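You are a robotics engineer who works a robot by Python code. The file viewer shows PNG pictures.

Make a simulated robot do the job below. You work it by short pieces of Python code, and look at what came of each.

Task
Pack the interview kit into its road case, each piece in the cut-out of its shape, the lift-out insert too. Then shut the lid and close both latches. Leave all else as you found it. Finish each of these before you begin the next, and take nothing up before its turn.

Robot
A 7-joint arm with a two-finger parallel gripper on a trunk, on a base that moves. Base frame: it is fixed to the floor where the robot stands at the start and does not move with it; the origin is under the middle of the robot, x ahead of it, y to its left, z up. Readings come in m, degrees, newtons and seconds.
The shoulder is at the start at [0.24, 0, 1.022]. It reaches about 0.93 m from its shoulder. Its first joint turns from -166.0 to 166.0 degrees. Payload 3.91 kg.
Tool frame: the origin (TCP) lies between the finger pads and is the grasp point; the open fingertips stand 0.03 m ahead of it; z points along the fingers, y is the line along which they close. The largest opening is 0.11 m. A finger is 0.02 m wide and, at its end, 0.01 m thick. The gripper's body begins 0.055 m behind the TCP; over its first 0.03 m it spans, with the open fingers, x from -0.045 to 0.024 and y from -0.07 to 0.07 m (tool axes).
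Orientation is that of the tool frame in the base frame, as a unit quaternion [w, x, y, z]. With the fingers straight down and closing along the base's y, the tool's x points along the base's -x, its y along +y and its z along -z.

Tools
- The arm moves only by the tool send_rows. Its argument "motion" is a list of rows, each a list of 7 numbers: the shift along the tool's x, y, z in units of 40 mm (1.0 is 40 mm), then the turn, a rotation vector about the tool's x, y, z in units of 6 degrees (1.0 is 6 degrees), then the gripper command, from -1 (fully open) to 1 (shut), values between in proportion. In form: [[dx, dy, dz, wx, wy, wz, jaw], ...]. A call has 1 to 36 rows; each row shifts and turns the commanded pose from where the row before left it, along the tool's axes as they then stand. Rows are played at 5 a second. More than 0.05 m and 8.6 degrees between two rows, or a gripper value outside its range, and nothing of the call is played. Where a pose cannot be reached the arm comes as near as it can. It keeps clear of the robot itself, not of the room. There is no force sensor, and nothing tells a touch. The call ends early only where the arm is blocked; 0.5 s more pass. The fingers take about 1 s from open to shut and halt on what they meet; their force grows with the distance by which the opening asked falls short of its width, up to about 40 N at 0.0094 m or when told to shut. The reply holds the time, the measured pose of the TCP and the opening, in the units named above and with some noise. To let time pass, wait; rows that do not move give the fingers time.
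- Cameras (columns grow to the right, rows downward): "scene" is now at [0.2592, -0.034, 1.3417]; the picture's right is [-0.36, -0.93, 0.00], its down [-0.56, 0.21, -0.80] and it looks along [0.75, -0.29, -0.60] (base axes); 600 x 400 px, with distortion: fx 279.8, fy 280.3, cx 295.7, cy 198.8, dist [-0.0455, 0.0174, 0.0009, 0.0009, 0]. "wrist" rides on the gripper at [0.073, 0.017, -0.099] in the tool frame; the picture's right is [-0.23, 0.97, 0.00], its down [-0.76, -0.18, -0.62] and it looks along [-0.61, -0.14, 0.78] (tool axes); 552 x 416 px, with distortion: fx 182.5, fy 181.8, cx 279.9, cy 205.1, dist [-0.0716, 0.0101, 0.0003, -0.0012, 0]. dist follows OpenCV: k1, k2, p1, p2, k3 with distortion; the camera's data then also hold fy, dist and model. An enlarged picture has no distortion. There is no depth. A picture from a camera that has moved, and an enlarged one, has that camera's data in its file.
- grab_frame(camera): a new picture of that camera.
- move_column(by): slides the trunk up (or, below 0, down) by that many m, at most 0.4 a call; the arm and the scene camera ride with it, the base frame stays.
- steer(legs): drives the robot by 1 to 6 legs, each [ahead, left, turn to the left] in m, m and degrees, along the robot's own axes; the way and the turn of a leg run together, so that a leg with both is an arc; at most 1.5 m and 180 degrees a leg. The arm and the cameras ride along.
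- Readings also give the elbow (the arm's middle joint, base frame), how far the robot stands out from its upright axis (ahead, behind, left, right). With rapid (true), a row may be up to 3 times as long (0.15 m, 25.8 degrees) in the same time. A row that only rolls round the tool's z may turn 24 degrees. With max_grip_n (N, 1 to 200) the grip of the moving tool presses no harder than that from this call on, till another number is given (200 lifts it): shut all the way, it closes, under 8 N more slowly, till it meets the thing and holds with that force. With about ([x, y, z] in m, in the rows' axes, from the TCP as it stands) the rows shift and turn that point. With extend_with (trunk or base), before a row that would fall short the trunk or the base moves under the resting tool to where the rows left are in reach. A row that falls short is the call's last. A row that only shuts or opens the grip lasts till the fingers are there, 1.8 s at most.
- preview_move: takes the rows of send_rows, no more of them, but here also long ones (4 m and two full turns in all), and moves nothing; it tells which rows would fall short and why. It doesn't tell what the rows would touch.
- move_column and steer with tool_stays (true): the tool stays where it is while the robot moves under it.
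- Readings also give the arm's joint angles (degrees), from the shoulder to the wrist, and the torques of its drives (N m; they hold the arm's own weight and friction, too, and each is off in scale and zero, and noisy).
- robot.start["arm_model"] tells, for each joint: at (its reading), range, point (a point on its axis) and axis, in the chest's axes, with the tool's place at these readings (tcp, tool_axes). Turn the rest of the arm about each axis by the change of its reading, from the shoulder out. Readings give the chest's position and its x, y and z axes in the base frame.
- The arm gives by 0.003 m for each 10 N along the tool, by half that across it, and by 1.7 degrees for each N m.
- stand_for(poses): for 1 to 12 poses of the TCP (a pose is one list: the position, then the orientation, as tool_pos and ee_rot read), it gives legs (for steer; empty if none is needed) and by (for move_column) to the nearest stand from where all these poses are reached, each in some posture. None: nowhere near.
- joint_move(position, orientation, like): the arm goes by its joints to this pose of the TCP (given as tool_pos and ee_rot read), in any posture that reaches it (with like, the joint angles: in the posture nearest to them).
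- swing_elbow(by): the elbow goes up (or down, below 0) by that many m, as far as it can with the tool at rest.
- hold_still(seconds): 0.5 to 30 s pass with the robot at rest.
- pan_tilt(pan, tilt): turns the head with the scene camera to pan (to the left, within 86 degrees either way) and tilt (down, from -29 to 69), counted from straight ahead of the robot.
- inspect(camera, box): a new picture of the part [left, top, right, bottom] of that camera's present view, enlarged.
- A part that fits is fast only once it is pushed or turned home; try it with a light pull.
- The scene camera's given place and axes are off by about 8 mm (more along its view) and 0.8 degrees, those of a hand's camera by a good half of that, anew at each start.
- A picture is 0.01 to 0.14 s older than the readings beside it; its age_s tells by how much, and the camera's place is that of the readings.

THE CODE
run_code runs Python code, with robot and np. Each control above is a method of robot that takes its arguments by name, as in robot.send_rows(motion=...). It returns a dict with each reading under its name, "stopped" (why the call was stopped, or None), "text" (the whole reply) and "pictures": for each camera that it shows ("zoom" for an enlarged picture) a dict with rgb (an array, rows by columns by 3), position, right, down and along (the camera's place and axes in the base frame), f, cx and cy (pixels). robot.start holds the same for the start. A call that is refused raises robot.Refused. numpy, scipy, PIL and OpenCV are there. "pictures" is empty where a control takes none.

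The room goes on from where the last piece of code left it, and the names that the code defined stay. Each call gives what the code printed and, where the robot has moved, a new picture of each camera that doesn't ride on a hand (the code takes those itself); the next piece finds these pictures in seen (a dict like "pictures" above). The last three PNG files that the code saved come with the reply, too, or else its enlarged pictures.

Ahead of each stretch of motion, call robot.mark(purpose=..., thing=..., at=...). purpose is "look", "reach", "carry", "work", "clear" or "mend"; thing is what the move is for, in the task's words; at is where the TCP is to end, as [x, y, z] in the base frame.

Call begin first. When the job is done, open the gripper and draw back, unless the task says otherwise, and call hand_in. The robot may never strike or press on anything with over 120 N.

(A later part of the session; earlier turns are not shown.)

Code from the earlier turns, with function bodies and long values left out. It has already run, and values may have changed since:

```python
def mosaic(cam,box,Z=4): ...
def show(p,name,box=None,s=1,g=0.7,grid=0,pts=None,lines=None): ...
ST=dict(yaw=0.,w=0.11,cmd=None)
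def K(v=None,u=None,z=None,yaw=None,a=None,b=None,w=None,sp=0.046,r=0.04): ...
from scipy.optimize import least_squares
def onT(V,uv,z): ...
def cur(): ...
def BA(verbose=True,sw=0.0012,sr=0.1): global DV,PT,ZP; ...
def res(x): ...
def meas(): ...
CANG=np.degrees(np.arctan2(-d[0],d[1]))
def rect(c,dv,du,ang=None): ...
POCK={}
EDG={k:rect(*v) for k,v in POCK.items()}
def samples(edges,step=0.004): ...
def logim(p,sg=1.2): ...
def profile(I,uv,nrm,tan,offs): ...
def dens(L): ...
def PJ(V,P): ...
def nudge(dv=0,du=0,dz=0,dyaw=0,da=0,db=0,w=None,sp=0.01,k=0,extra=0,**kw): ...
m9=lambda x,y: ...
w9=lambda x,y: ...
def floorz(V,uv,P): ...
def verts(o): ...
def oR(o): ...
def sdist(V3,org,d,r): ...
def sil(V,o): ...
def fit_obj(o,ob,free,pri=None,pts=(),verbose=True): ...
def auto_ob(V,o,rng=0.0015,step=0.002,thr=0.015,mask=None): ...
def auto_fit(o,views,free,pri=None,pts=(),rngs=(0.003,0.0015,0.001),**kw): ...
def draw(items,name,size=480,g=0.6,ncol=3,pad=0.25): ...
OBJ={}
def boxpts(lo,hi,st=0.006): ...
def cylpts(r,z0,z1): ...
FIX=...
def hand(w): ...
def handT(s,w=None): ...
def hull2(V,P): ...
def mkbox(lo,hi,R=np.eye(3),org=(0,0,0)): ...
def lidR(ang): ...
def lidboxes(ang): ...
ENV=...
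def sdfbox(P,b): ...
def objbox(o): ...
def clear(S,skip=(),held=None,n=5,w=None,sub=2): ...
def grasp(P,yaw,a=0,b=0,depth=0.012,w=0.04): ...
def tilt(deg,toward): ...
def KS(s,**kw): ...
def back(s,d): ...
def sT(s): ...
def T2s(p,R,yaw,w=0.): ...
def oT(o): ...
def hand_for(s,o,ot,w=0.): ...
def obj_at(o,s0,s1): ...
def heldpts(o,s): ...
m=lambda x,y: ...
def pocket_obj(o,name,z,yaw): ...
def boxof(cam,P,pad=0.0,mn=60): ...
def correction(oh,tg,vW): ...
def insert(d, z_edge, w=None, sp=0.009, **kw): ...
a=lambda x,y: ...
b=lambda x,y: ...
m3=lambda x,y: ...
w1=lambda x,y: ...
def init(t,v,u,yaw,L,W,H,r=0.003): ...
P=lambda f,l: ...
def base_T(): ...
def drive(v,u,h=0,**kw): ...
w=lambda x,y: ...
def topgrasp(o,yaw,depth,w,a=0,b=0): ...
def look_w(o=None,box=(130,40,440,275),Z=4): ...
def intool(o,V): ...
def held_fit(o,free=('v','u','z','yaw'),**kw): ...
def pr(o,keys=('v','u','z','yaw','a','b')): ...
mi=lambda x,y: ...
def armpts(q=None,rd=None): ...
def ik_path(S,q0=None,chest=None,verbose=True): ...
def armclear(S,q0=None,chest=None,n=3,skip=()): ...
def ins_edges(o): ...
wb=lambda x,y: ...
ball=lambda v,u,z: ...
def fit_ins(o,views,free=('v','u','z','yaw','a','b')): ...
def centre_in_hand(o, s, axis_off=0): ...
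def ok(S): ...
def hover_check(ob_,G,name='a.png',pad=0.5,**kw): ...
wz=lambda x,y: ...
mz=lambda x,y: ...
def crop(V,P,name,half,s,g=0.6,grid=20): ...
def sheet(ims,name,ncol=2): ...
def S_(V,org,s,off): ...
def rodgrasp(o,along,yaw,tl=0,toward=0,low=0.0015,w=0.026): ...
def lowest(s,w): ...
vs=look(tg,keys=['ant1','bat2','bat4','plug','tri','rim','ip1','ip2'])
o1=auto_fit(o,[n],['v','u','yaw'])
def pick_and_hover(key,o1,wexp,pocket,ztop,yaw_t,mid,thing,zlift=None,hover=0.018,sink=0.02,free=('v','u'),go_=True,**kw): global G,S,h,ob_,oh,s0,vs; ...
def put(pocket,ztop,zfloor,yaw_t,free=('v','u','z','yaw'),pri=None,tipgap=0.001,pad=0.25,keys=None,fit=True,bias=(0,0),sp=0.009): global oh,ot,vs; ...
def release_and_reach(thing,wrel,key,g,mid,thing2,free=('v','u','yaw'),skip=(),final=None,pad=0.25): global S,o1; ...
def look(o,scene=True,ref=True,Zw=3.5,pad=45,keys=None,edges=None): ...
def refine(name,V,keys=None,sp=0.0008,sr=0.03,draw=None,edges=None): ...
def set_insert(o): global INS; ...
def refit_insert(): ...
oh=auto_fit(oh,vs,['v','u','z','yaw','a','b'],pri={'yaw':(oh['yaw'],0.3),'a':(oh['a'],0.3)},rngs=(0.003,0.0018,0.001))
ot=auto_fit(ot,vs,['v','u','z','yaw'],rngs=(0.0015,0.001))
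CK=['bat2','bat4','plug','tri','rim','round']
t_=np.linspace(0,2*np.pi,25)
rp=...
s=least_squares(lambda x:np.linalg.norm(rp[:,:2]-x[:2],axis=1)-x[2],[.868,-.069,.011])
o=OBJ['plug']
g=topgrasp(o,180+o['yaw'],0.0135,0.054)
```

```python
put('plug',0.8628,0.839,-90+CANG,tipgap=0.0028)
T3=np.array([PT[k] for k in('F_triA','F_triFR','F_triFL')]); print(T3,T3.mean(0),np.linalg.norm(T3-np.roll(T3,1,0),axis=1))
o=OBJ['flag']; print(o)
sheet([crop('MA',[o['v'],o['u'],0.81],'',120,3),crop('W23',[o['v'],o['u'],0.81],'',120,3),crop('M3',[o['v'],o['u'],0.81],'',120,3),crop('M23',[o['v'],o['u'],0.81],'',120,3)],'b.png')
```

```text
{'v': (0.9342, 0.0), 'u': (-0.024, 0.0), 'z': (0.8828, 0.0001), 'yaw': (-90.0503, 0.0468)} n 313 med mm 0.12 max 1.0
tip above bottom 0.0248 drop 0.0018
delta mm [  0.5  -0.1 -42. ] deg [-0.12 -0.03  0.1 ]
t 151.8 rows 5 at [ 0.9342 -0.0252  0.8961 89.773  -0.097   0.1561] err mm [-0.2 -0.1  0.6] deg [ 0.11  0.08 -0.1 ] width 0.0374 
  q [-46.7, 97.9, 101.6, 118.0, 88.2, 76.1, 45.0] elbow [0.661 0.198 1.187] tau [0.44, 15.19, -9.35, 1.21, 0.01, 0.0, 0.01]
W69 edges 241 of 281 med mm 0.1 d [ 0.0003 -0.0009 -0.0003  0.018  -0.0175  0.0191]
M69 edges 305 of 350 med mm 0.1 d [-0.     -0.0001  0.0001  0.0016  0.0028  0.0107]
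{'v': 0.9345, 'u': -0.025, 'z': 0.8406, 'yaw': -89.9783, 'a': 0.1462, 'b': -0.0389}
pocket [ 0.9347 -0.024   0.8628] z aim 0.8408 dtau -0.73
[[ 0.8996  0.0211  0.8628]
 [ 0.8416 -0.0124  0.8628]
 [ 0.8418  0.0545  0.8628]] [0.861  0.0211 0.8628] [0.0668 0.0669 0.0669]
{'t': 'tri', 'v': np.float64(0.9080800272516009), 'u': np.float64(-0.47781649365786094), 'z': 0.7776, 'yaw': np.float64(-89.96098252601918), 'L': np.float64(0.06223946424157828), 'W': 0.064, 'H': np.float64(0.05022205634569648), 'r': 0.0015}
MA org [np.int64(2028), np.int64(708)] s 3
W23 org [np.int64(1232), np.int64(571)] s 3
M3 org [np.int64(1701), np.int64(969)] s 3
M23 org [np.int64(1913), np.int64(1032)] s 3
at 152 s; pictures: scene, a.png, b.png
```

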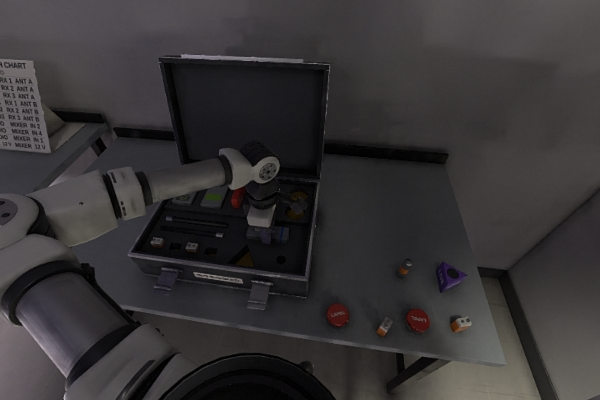

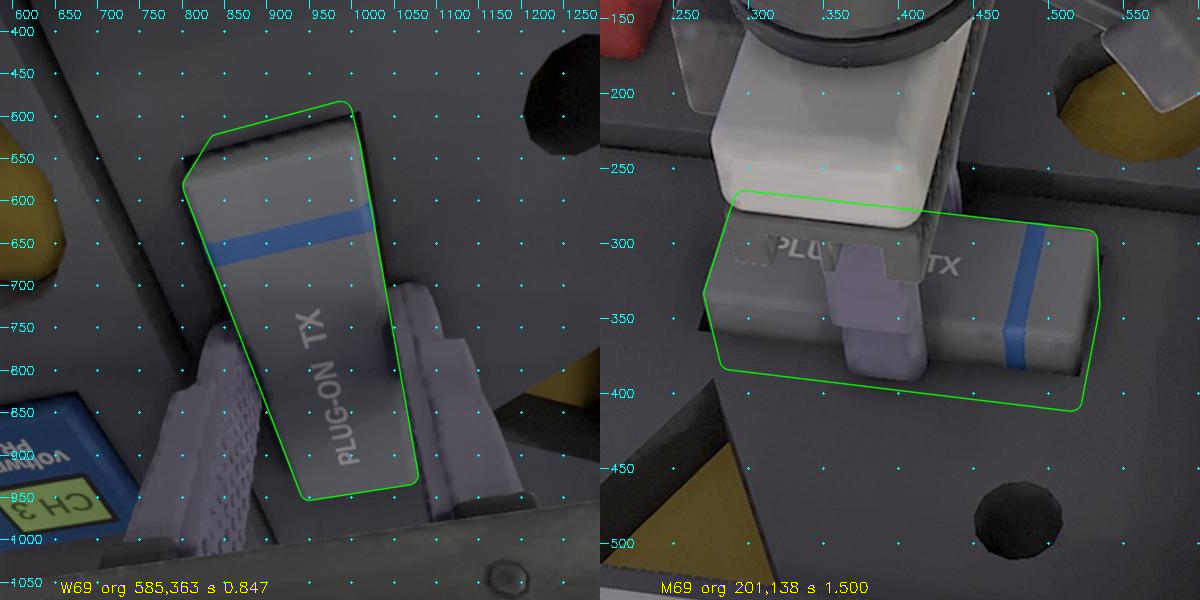

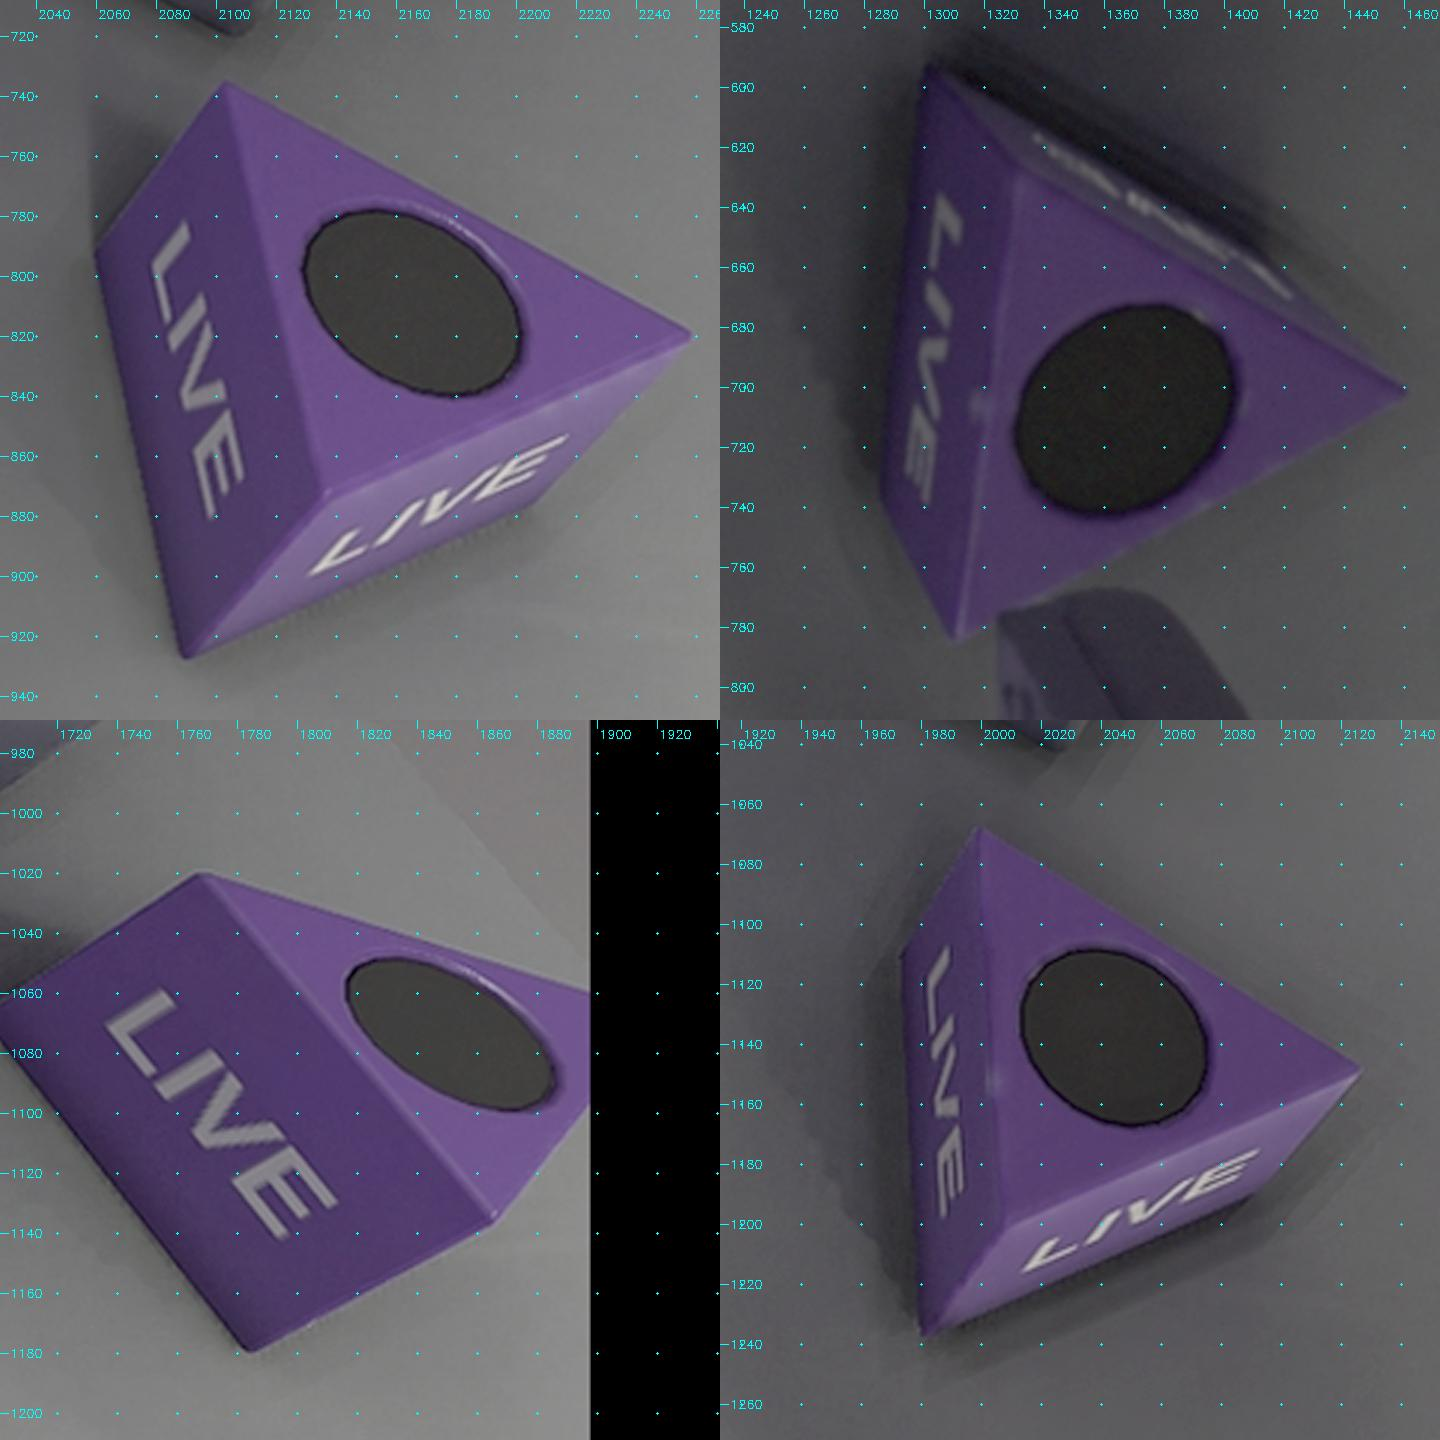

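```python
import inspect as _i
print(cur(), ST['m'])
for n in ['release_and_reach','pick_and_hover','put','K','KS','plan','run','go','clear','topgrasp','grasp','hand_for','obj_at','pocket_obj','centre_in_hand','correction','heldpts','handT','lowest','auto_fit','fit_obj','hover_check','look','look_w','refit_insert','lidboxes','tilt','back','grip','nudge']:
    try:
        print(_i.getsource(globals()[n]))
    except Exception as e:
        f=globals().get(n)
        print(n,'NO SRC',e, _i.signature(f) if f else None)
```

```text
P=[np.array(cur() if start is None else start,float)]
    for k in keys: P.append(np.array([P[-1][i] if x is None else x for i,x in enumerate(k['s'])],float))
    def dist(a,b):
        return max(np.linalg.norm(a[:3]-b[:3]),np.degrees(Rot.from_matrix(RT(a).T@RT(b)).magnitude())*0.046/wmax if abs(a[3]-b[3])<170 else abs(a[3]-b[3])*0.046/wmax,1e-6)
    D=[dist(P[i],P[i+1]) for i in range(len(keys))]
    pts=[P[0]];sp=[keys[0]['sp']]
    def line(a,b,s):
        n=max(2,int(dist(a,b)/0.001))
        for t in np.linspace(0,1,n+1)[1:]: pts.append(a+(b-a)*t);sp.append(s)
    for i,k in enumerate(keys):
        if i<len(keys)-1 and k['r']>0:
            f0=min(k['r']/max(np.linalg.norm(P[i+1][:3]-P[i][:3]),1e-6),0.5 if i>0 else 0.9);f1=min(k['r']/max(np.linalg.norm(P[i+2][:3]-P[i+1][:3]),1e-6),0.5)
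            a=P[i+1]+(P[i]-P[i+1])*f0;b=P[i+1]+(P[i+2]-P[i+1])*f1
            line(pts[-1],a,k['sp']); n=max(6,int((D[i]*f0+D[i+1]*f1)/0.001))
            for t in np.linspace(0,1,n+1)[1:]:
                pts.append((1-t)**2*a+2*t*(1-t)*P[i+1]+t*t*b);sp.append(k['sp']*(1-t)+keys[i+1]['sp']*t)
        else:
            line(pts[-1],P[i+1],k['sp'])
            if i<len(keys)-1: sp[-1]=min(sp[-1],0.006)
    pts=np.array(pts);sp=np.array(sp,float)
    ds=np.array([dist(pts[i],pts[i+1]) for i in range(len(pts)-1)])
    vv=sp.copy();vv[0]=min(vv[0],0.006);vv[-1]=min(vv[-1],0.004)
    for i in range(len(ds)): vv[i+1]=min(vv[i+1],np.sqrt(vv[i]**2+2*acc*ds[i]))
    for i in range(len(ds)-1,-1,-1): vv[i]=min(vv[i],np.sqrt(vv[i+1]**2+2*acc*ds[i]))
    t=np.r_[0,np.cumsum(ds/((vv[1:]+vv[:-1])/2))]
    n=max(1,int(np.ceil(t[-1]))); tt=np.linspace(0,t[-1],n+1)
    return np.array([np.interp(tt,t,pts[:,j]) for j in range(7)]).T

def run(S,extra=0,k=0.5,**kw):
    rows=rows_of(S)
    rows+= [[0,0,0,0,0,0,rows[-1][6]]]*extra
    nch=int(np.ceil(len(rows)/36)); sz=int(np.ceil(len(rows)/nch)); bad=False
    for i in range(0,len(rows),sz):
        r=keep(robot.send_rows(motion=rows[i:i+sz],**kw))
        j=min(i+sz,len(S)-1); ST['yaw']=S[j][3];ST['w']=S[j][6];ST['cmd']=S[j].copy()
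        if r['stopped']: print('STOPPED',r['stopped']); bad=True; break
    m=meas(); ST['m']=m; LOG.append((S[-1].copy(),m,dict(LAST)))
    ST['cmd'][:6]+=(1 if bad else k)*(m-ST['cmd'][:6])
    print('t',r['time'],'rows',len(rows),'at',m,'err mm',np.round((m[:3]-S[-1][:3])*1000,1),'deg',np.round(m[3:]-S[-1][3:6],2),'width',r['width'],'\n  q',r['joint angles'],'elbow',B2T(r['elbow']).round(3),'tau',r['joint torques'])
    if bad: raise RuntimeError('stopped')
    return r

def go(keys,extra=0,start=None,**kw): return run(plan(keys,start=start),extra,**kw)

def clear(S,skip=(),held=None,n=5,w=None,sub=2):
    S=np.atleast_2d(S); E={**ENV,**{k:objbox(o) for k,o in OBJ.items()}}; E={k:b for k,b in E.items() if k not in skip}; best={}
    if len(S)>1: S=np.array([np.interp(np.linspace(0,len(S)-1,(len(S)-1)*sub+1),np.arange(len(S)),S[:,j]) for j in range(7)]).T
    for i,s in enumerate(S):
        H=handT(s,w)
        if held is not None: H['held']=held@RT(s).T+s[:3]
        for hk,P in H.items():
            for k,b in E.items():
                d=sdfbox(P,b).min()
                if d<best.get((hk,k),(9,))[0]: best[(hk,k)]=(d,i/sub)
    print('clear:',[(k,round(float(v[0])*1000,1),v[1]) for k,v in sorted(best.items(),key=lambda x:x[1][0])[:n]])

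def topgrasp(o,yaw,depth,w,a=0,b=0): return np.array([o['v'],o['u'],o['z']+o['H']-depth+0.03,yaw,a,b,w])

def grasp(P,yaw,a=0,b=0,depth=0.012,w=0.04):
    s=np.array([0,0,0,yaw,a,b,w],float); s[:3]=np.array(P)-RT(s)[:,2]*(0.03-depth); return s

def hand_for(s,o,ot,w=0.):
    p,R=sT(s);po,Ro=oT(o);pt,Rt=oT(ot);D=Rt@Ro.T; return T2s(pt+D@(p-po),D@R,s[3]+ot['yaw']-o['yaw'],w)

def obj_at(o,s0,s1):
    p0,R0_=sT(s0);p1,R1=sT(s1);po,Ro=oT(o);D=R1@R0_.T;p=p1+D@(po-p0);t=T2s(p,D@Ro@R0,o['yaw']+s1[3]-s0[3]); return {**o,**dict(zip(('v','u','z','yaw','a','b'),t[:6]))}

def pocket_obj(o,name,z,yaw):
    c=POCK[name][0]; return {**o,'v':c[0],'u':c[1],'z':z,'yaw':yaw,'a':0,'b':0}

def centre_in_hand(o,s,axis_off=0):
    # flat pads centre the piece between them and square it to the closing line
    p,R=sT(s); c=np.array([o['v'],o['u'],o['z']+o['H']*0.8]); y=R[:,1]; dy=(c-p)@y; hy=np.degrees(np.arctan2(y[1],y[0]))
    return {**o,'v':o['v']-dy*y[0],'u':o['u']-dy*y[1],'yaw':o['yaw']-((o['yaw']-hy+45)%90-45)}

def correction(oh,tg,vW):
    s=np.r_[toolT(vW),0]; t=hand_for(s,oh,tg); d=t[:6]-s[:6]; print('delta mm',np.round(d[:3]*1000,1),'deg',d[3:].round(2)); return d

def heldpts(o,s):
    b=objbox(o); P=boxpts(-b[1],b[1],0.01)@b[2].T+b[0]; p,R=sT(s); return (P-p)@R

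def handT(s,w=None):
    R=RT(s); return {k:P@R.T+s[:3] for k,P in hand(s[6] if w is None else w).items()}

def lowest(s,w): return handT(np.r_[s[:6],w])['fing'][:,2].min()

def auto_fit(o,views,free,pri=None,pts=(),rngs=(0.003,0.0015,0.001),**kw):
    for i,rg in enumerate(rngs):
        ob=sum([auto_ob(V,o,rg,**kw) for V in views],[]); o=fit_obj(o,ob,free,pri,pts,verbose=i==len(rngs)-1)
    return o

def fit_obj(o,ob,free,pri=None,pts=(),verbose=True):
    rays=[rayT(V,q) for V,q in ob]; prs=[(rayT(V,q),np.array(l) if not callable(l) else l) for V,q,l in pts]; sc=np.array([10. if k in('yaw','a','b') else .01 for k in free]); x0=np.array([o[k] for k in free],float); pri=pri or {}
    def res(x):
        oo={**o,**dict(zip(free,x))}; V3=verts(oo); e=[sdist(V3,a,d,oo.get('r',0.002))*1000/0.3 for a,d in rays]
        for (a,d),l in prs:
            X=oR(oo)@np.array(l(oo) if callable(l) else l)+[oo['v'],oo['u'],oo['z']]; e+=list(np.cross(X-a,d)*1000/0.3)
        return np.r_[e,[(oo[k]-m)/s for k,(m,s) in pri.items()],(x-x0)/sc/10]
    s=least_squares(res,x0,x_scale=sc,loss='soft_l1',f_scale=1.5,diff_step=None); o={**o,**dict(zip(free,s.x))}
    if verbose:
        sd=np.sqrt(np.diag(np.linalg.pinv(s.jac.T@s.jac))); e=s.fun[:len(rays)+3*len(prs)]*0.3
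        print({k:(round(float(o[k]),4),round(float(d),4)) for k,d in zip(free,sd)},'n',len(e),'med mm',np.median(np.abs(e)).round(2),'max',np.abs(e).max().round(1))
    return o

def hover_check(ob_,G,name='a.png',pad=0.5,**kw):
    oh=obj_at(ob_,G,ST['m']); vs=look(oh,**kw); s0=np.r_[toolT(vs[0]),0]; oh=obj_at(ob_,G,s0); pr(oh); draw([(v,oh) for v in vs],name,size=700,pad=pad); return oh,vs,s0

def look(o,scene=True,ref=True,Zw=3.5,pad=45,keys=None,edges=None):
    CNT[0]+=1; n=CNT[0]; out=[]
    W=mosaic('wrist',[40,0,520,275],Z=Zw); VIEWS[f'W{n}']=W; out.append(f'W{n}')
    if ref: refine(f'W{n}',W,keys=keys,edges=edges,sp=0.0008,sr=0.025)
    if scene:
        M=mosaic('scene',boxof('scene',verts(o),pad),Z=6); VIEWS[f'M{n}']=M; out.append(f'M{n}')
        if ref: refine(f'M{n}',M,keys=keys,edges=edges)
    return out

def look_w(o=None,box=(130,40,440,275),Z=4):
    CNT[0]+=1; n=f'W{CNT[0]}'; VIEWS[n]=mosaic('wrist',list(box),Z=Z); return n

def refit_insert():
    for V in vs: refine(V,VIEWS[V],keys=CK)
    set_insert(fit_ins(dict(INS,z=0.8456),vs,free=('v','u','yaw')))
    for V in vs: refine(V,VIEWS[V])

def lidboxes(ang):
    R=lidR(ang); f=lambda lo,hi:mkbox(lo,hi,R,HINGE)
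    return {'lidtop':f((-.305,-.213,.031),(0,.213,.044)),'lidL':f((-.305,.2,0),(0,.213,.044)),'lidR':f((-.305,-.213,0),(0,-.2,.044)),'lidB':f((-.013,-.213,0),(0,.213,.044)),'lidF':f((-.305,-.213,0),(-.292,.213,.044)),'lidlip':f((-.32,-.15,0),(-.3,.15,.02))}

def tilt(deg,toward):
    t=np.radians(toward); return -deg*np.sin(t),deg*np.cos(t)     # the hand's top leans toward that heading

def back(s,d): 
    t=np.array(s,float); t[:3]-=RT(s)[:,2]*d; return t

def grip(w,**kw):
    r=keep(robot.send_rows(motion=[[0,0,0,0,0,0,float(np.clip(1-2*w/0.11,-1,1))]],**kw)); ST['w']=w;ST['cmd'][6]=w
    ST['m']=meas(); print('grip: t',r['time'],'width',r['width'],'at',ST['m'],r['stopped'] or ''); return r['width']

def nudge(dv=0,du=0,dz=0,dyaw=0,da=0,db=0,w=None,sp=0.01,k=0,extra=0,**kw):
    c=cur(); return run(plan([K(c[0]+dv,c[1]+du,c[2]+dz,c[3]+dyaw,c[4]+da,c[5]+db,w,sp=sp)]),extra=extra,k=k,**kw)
at 152 s; pictures: none, as the robot has not moved
```

```python
print(cur(), ST['m'])
```

```text
[ 0.9344 -0.0252  0.8955 89.6622 -0.1784  0.2532  0.    ] [ 0.9342 -0.0252  0.8961 89.773  -0.097   0.1561]
at 152 s; pictures: none, as the robot has not moved
```

```python
M=mosaic('scene',[110,90,470,330],Z=3.5); show(M,'a.png',None,1,g=0.6)
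W=mosaic('wrist',[0,0,552,416],Z=2); show(W,'b.png',None,1,g=0.7)
print({k:(v.min(0).round(3),v.max(0).round(3)) for k,v in FIX.items()})
```

```text
{'body': (array([-0.024, -0.062, -0.105]), array([ 0.024,  0.062, -0.055])), 'side': (array([-0.047, -0.025, -0.125]), array([-0.024,  0.025, -0.068])), 'flange': (array([-0.043, -0.043, -0.165]), array([ 0.043,  0.043, -0.108])), 'wrist': (array([-0.057, -0.054, -0.262]), array([ 0.057,  0.058, -0.148])), 'cam': (array([ 0.055, -0.004, -0.132]), array([ 0.107,  0.041, -0.087])), 'arm': (array([ 0.04 ,  0.01 , -0.145]), array([ 0.09,  0.02, -0.13]))}
at 152 s; pictures: a.png, b.png
```

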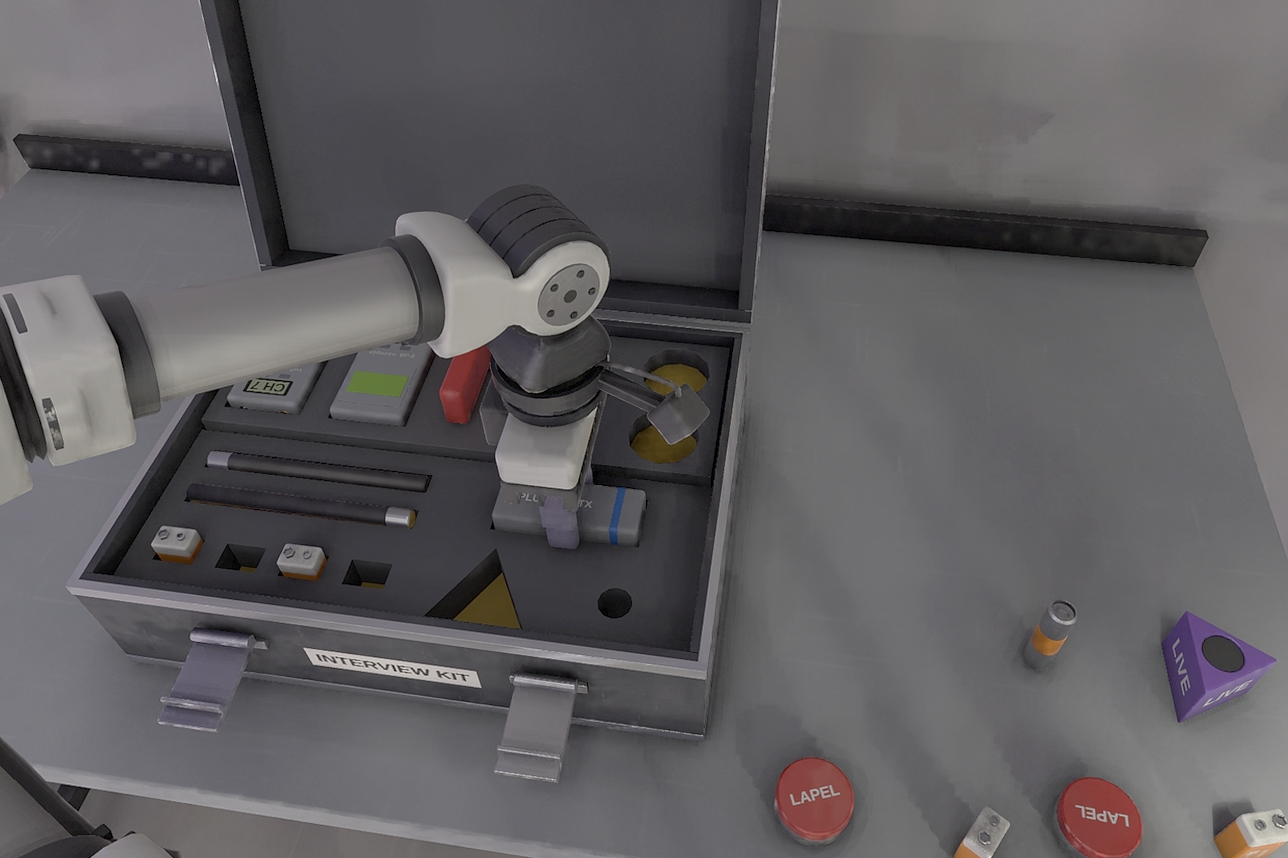

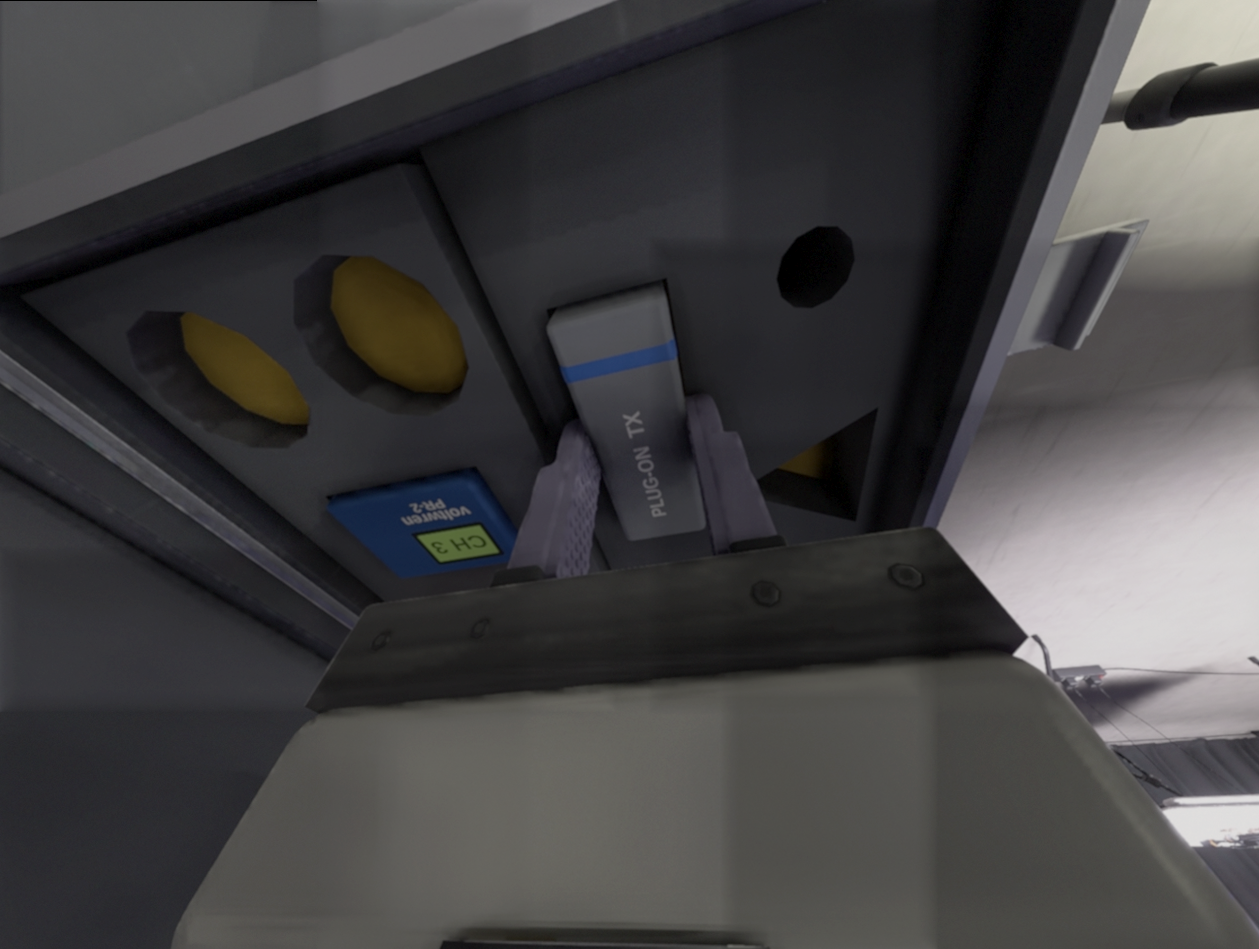

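```python
OBJ['plug']=pocket_obj(ot,'plug',0.839,-90+CANG); EDG.pop('plug',None); CK=[k for k in CK if k!='plug']
o=OBJ['tin1']
for y in (0,30,60,90):
    g=topgrasp(o,y,0.011,0.064); print(y); clear(g,skip=('tin1',),n=3)
    h=hand_for(g,o,pocket_obj(o,'rB',0.860,o['yaw']),0.055); clear(h,n=5,skip=('insert',))
M=mosaic('scene',boxof('scene',np.vstack([verts(OBJ['tin1']),verts(OBJ['tin2'])]),12),Z=6); show(M,'a.png',None,1.3,g=0.7)
print(ENV['caseF'],ENV['caseR'])
```

```text
0
clear: [(('fing', 'table'), 13.2, 0.0), (('body', 'caseF'), 14.8, 0.0), (('body', 'caseR'), 15.5, 0.0)]
clear: [(('fing', 'caseR'), 4.4, 0.0), (('fing', 'rx'), 17.4, 0.0), (('fing', 'caseB'), 24.3, 0.0), (('fing', 'ledgeR'), 27.2, 0.0), (('side', 'lidR'), 29.9, 0.0)]
30
clear: [(('fing', 'table'), 13.2, 0.0), (('side', 'caseF'), 29.5, 0.0), (('side', 'caseR'), 29.7, 0.0)]
clear: [(('fing', 'caseR'), 4.4, 0.0), (('fing', 'caseB'), 6.9, 0.0), (('body', 'lidR'), 16.0, 0.0), (('fing', 'rx'), 18.0, 0.0), (('fing', 'lidB'), 21.1, 0.0)]
60
clear: [(('fing', 'table'), 13.2, 0.0), (('side', 'caseF'), 33.9, 0.0), (('side', 'caseR'), 34.4, 0.0)]
clear: [(('fing', 'caseB'), -3.2, 0.0), (('fing', 'lidB'), 9.2, 0.0), (('fing', 'caseR'), 14.1, 0.0), (('body', 'lidR'), 18.5, 0.0), (('fing', 'lidR'), 22.9, 0.0)]
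90
clear: [(('fing', 'table'), 13.2, 0.0), (('side', 'caseF'), 28.5, 0.0), (('side', 'caseR'), 28.8, 0.0)]
clear: [(('fing', 'caseB'), -3.2, 0.0), (('fing', 'lidB'), 8.4, 0.0), (('body', 'lidR'), 20.3, 0.0), (('fing', 'ledgeR'), 28.1, 0.0), (('fing', 'caseR'), 31.9, 0.0)]
(array([0.8255, 0.075 , 0.8303]), array([0.0075, 0.213 , 0.0527]), array([[1., 0., 0.],
       [0., 1., 0.],
       [0., 0., 1.]])) (array([ 0.9715, -0.131 ,  0.8303]), array([0.1525, 0.007 , 0.0527]), array([[1., 0., 0.],
       [0., 1., 0.],
       [0., 0., 1.]]))
at 152 s; pictures: a.png
```

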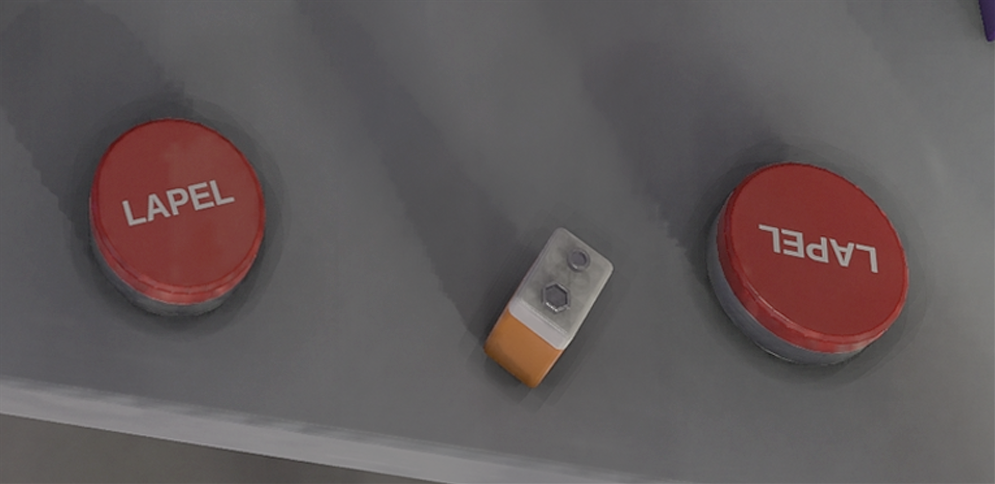

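```python
g=topgrasp(OBJ['tin1'],42,0.0115,0.066)
mid=lambda c,g:[K(z=0.94,w=0.048,sp=0.025,r=0.02),K(0.80,-0.225,0.94,50,0,0,0.066,r=0.05)]
release_and_reach('plug-on transmitter',0.044,'tin1',g,mid,'lapel tin',free=('v','u'))
```

```text
clear: [(('fing', 'tin1'), -0.9, 9.5), (('fing', 'plug'), 5.6, 0.0), (('fing', 'insert'), 12.3, 0.0), (('fing', 'table'), 12.7, 10.0), (('fing', 'foamF'), 18.5, 0.0)]
ik end q [-26.  94. 115. 142. 108.  72.  45.] max err 0.0
arm: [(('fore', 'caseF'), 113, 11), (('fore', 'caseR'), 114, 11), (('fore', 'foamF'), 139, 11)] elbow end [0.77  0.128 1.149]
OK
grip: t 152.8 width 0.0441 at [ 0.9334 -0.0247  0.8961 89.7773 -0.1734  0.12  ] 
t 155.9 rows 11 at [ 0.7825 -0.2117  0.8219 41.8888  0.1377  0.089 ] err mm [-2.3 -0.1  1.6] deg [-0.11  0.14  0.09] width 0.0664 
  q [-25.4, 92.1, 116.9, 141.2, 110.2, 71.9, 44.6] elbow [0.773 0.126 1.148] tau [0.52, 12.21, -6.16, 3.58, -0.1, 0.1, -0.03]
{'v': (0.7841, 0.0001), 'u': (-0.2112, 0.0001)} n 89 med mm 0.21 max 0.8
top centre in tool mm [-1.5 -0.6 20.6] yaw obj-tool -41.99
C71 edges 408 of 512 med mm 0.1 d [-0.0001 -0.0001  0.0001  0.0075  0.0088 -0.0043]
at 156 s; pictures: scene, a.png, b.png
```

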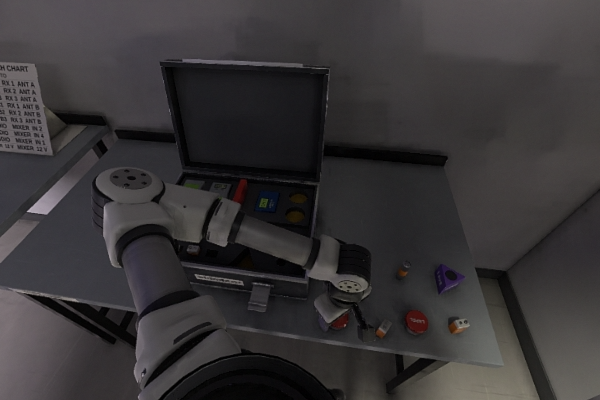

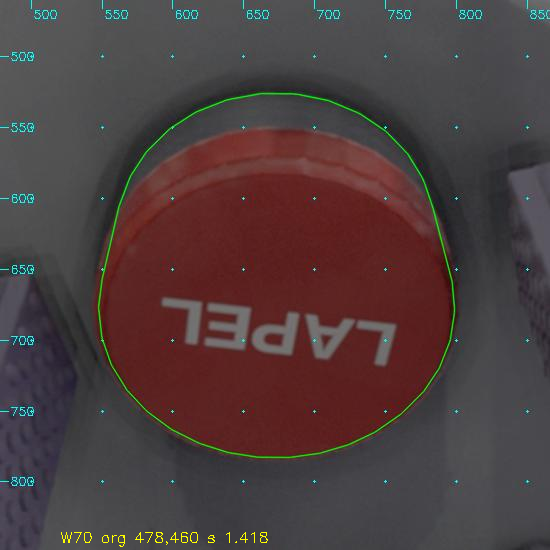

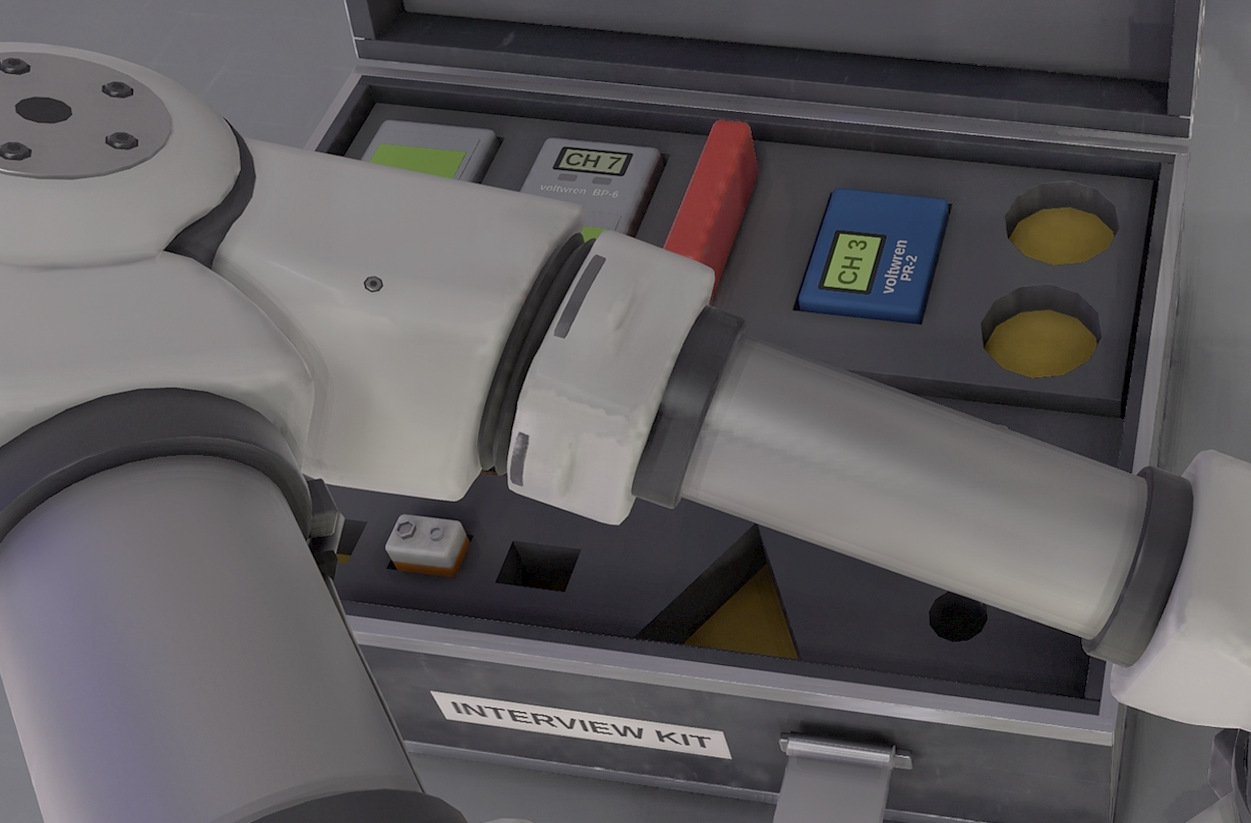

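```python
mid=lambda c,h:[K(0.80,-0.213,0.955,sp=0.035,r=0.05),K(h[0]-0.005,h[1]-0.002,0.955,h[3],0,0,r=0.02)]
pick_and_hover('tin1',o1,0.049,'rB',0.8716,-7,mid,'lapel tin',hover=0.018,sink=0.012,pad=0.5)
```

```text
grip: t 157.3 width 0.0481 at [ 0.7825 -0.2117  0.8219 41.8887  0.1812  0.1763] 
{'v': (0.784, 0.0001), 'u': (-0.2109, 0.0001)} n 88 med mm 0.16 max 0.8
top centre in tool mm [-1.6 -0.4 20.6] yaw obj-tool -41.99
hover [ 1.0732 -0.0829  0.9345 34.9899  0.2314  0.115   0.    ]
clear: [(('held', 'caseB'), 9.6, 11.0), (('held', 'table'), 14.6, 0.0), (('held', 'caseR'), 16.0, 11.0), (('held', 'insert'), 17.6, 11.0), (('body', 'lidR'), 21.9, 11.0)]
ik end q [-24.  96.  99.  90.  84.  82. 105.] max err 0.0003
arm: [(('fore', 'lidR'), 70, 12), (('fore', 'lidF'), 75, 12), (('fore', 'lidlip'), 79, 12)] elbow end [0.778 0.119 1.189]
OK
t 160.2 rows 12 at [ 1.0751 -0.0793  0.9349 35.0284  0.4106  0.0963] err mm [1.9 3.5 0.4] deg [ 0.04  0.18 -0.02] width 0.0481 
  q [-24.3, 96.8, 97.9, 89.6, 83.3, 82.5, 105.5] elbow [0.778 0.116 1.186] tau [1.24, 18.89, -9.67, 0.67, -0.13, 0.06, -0.02]
W73 edges 125 of 160 med mm 0.07 d [-0.0007 -0.0006  0.0003  0.0015 -0.003  -0.0147]
M73 edges 125 of 146 med mm 0.1 d [ 0.     -0.0001  0.0001  0.0047  0.0018 -0.0025]
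{'v': 1.077, 'u': -0.0792, 'z': 0.8893, 'yaw': -6.9208, 'a': 0.2187, 'b': 0.0322}
[ 1.0747 -0.0821  0.8716]
at 160 s; pictures: scene, a.png
```

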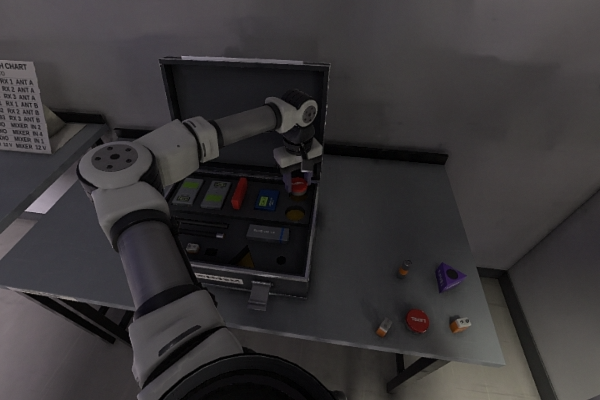

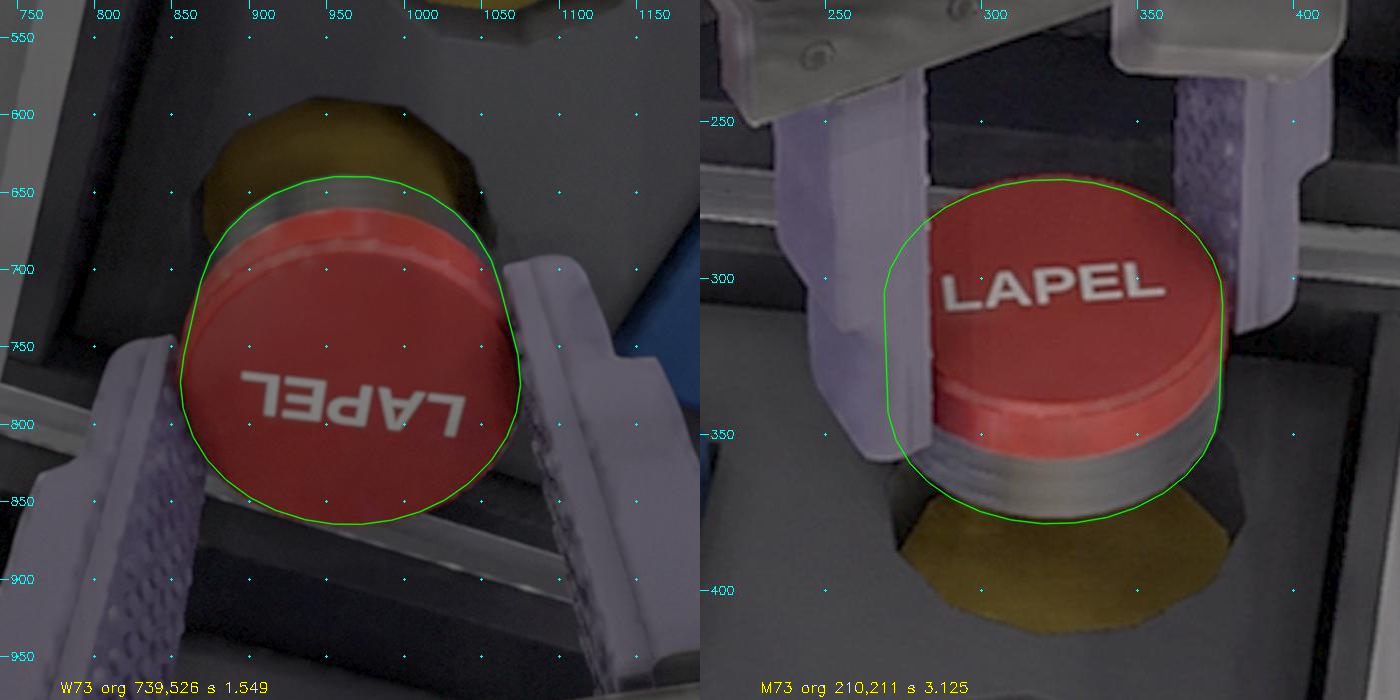

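```python
refit_insert(); print(POCK['rB'],POCK['rF'])
put('rB',0.8716,0.8545,oh['yaw'],free=('v','u','z'),pri={'z':(oh['z'],0.001)},tipgap=0.0028)
```

```text
W73 edges 87 of 112 med mm 0.02 d [-0.0006 -0.0005  0.0003  0.0076 -0.0061 -0.0223]
M73 edges 84 of 98 med mm 0.0 d [-0.     -0.0001 -0.      0.0042 -0.0007 -0.0005]
{'v': 1.0422, 'u': 0.0766, 'z': 0.8456, 'yaw': -0.0932, 'a': 0.0, 'b': 0.0}
n 531 med 0.5
W73 edges 125 of 160 med mm 0.07 d [-0.0007 -0.0006  0.0003  0.0018 -0.0048 -0.0123]
M73 edges 126 of 146 med mm 0.11 d [ 0.     -0.0001  0.0001  0.0046  0.0021 -0.0033]
(array([ 1.0748, -0.082 ,  0.8716]), np.float64(0.053705366811373556), np.float64(0.053705366811373556)) (array([ 1.0093, -0.0815,  0.8716]), np.float64(0.0532682669756644), np.float64(0.0532682669756644))
{'v': (1.076, 0.0001), 'u': (-0.0797, 0.0), 'z': (0.8914, 0.0001)} n 162 med mm 0.17 max 0.9
tip above bottom 0.0125 drop 0.0074
delta mm [ -1.2  -2.1 -29.5] deg [-0.   -0.22 -0.03]
t 161.3 rows 4 at [ 1.0727 -0.0835  0.9058 35.0832  0.4298  0.0109] err mm [-0.3 -0.3  0.6] deg [ 0.07  0.33 -0.06] width 0.0481 
  q [-24.0, 94.7, 100.0, 90.3, 85.5, 80.3, 104.5] elbow [0.78  0.119 1.17 ] tau [0.64, 18.25, -9.27, 1.27, -0.4, 0.01, -0.06]
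W74 edges 91 of 107 med mm 0.1 d [-0.     -0.0002  0.001   0.0035 -0.0024  0.0066]
M74 edges 137 of 151 med mm 0.11 d [-0.0001 -0.0001  0.0001  0.0032 -0.0048 -0.0025]
{'v': 1.0736, 'u': -0.0829, 'z': 0.8619, 'yaw': -6.8275, 'a': 0.2206, 'b': -0.0285}
pocket [ 1.0748 -0.082   0.8716] z aim 0.8619 dtau -0.64
at 161 s; pictures: scene, a.png
```

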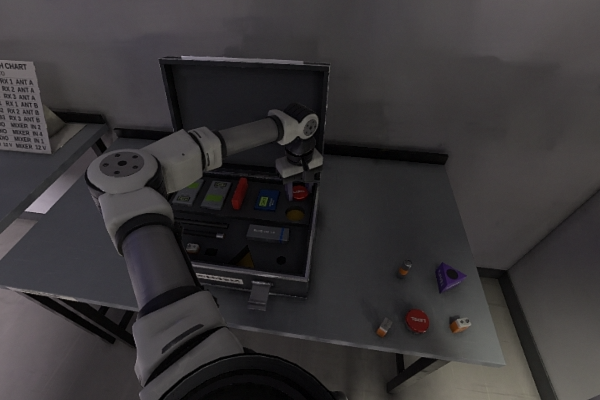

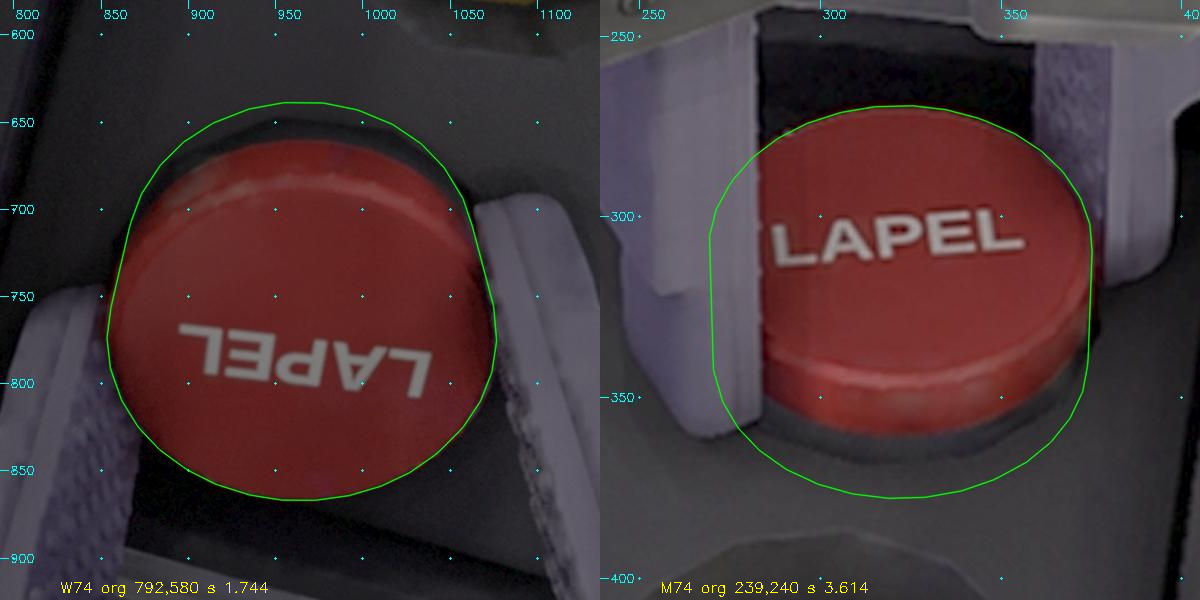

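```python
OBJ['tin1']=pocket_obj(ot,'rB',0.8545,0); EDG.pop('irB',None)
g=topgrasp(OBJ['tin2'],60,0.0125,0.066)
mid=lambda c,g:[K(z=0.945,sp=0.025,r=0.02),K(0.90,-0.27,0.945,50,0,0,0.066,r=0.06),K(g[0],g[1],0.90,60,0,0,0.066,r=0.04)]
release_and_reach('lapel tin',0.054,'tin2',g,mid,'second lapel tin',free=('v','u'),skip=('tin2',))
h=hand_for(g,OBJ['tin2'],pocket_obj(OBJ['tin2'],'rF',0.860,-10),0.055); clear(h,n=5,skip=('insert',))
```

```text
clear: [(('fing', 'caseR'), 9.6, 0.0), (('fing', 'caseB'), 10.7, 0.0), (('fing', 'table'), 12.0, 13.0), (('fing', 'tin1'), 12.6, 0.0), (('body', 'lidR'), 19.2, 0.0)]
ik end q [  8.  92. 111. 124. 101.  71.  11.] max err 0.0003
arm: [(('fore', 'lidR'), 64, 0), (('fore', 'lidF'), 79, 1), (('fore', 'lidlip'), 84, 1)] elbow end [ 0.872 -0.058  1.147]
OK
grip: t 162.0 width 0.0539 at [ 1.0726 -0.0833  0.9055 35.1097 -0.0992 -0.026 ] 
t 165.2 rows 14 at [ 0.7984 -0.3907  0.8176 60.2543  0.0264 -0.0878] err mm [ 1.6 -0.4 -2. ] deg [ 0.25  0.03 -0.09] width 0.066 
  q [8.2, 91.3, 111.1, 123.6, 101.0, 71.7, 11.4] elbow [ 0.873 -0.056  1.139] tau [-0.13, 14.46, -8.1, 2.63, -0.13, -0.05, 0.1]
{'v': (0.7962, 0.0001), 'u': (-0.3905, 0.0001)} n 89 med mm 0.09 max 0.8
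top centre in tool mm [ 0.5  2.2 15.7] yaw obj-tool 29.71
C76 edges 326 of 488 med mm 0.08 d [-0.0001 -0.      0.0004  0.0064  0.0069  0.0006]
clear: [(('fing', 'tin1'), 5.8, 0.0), (('fing', 'foamF'), 9.4, 0.0), (('fing', 'caseR'), 9.8, 0.0), (('fing', 'plug'), 20.7, 0.0), (('fing', 'ledgeR'), 26.0, 0.0)]
at 165 s; pictures: scene, a.png, b.png
```

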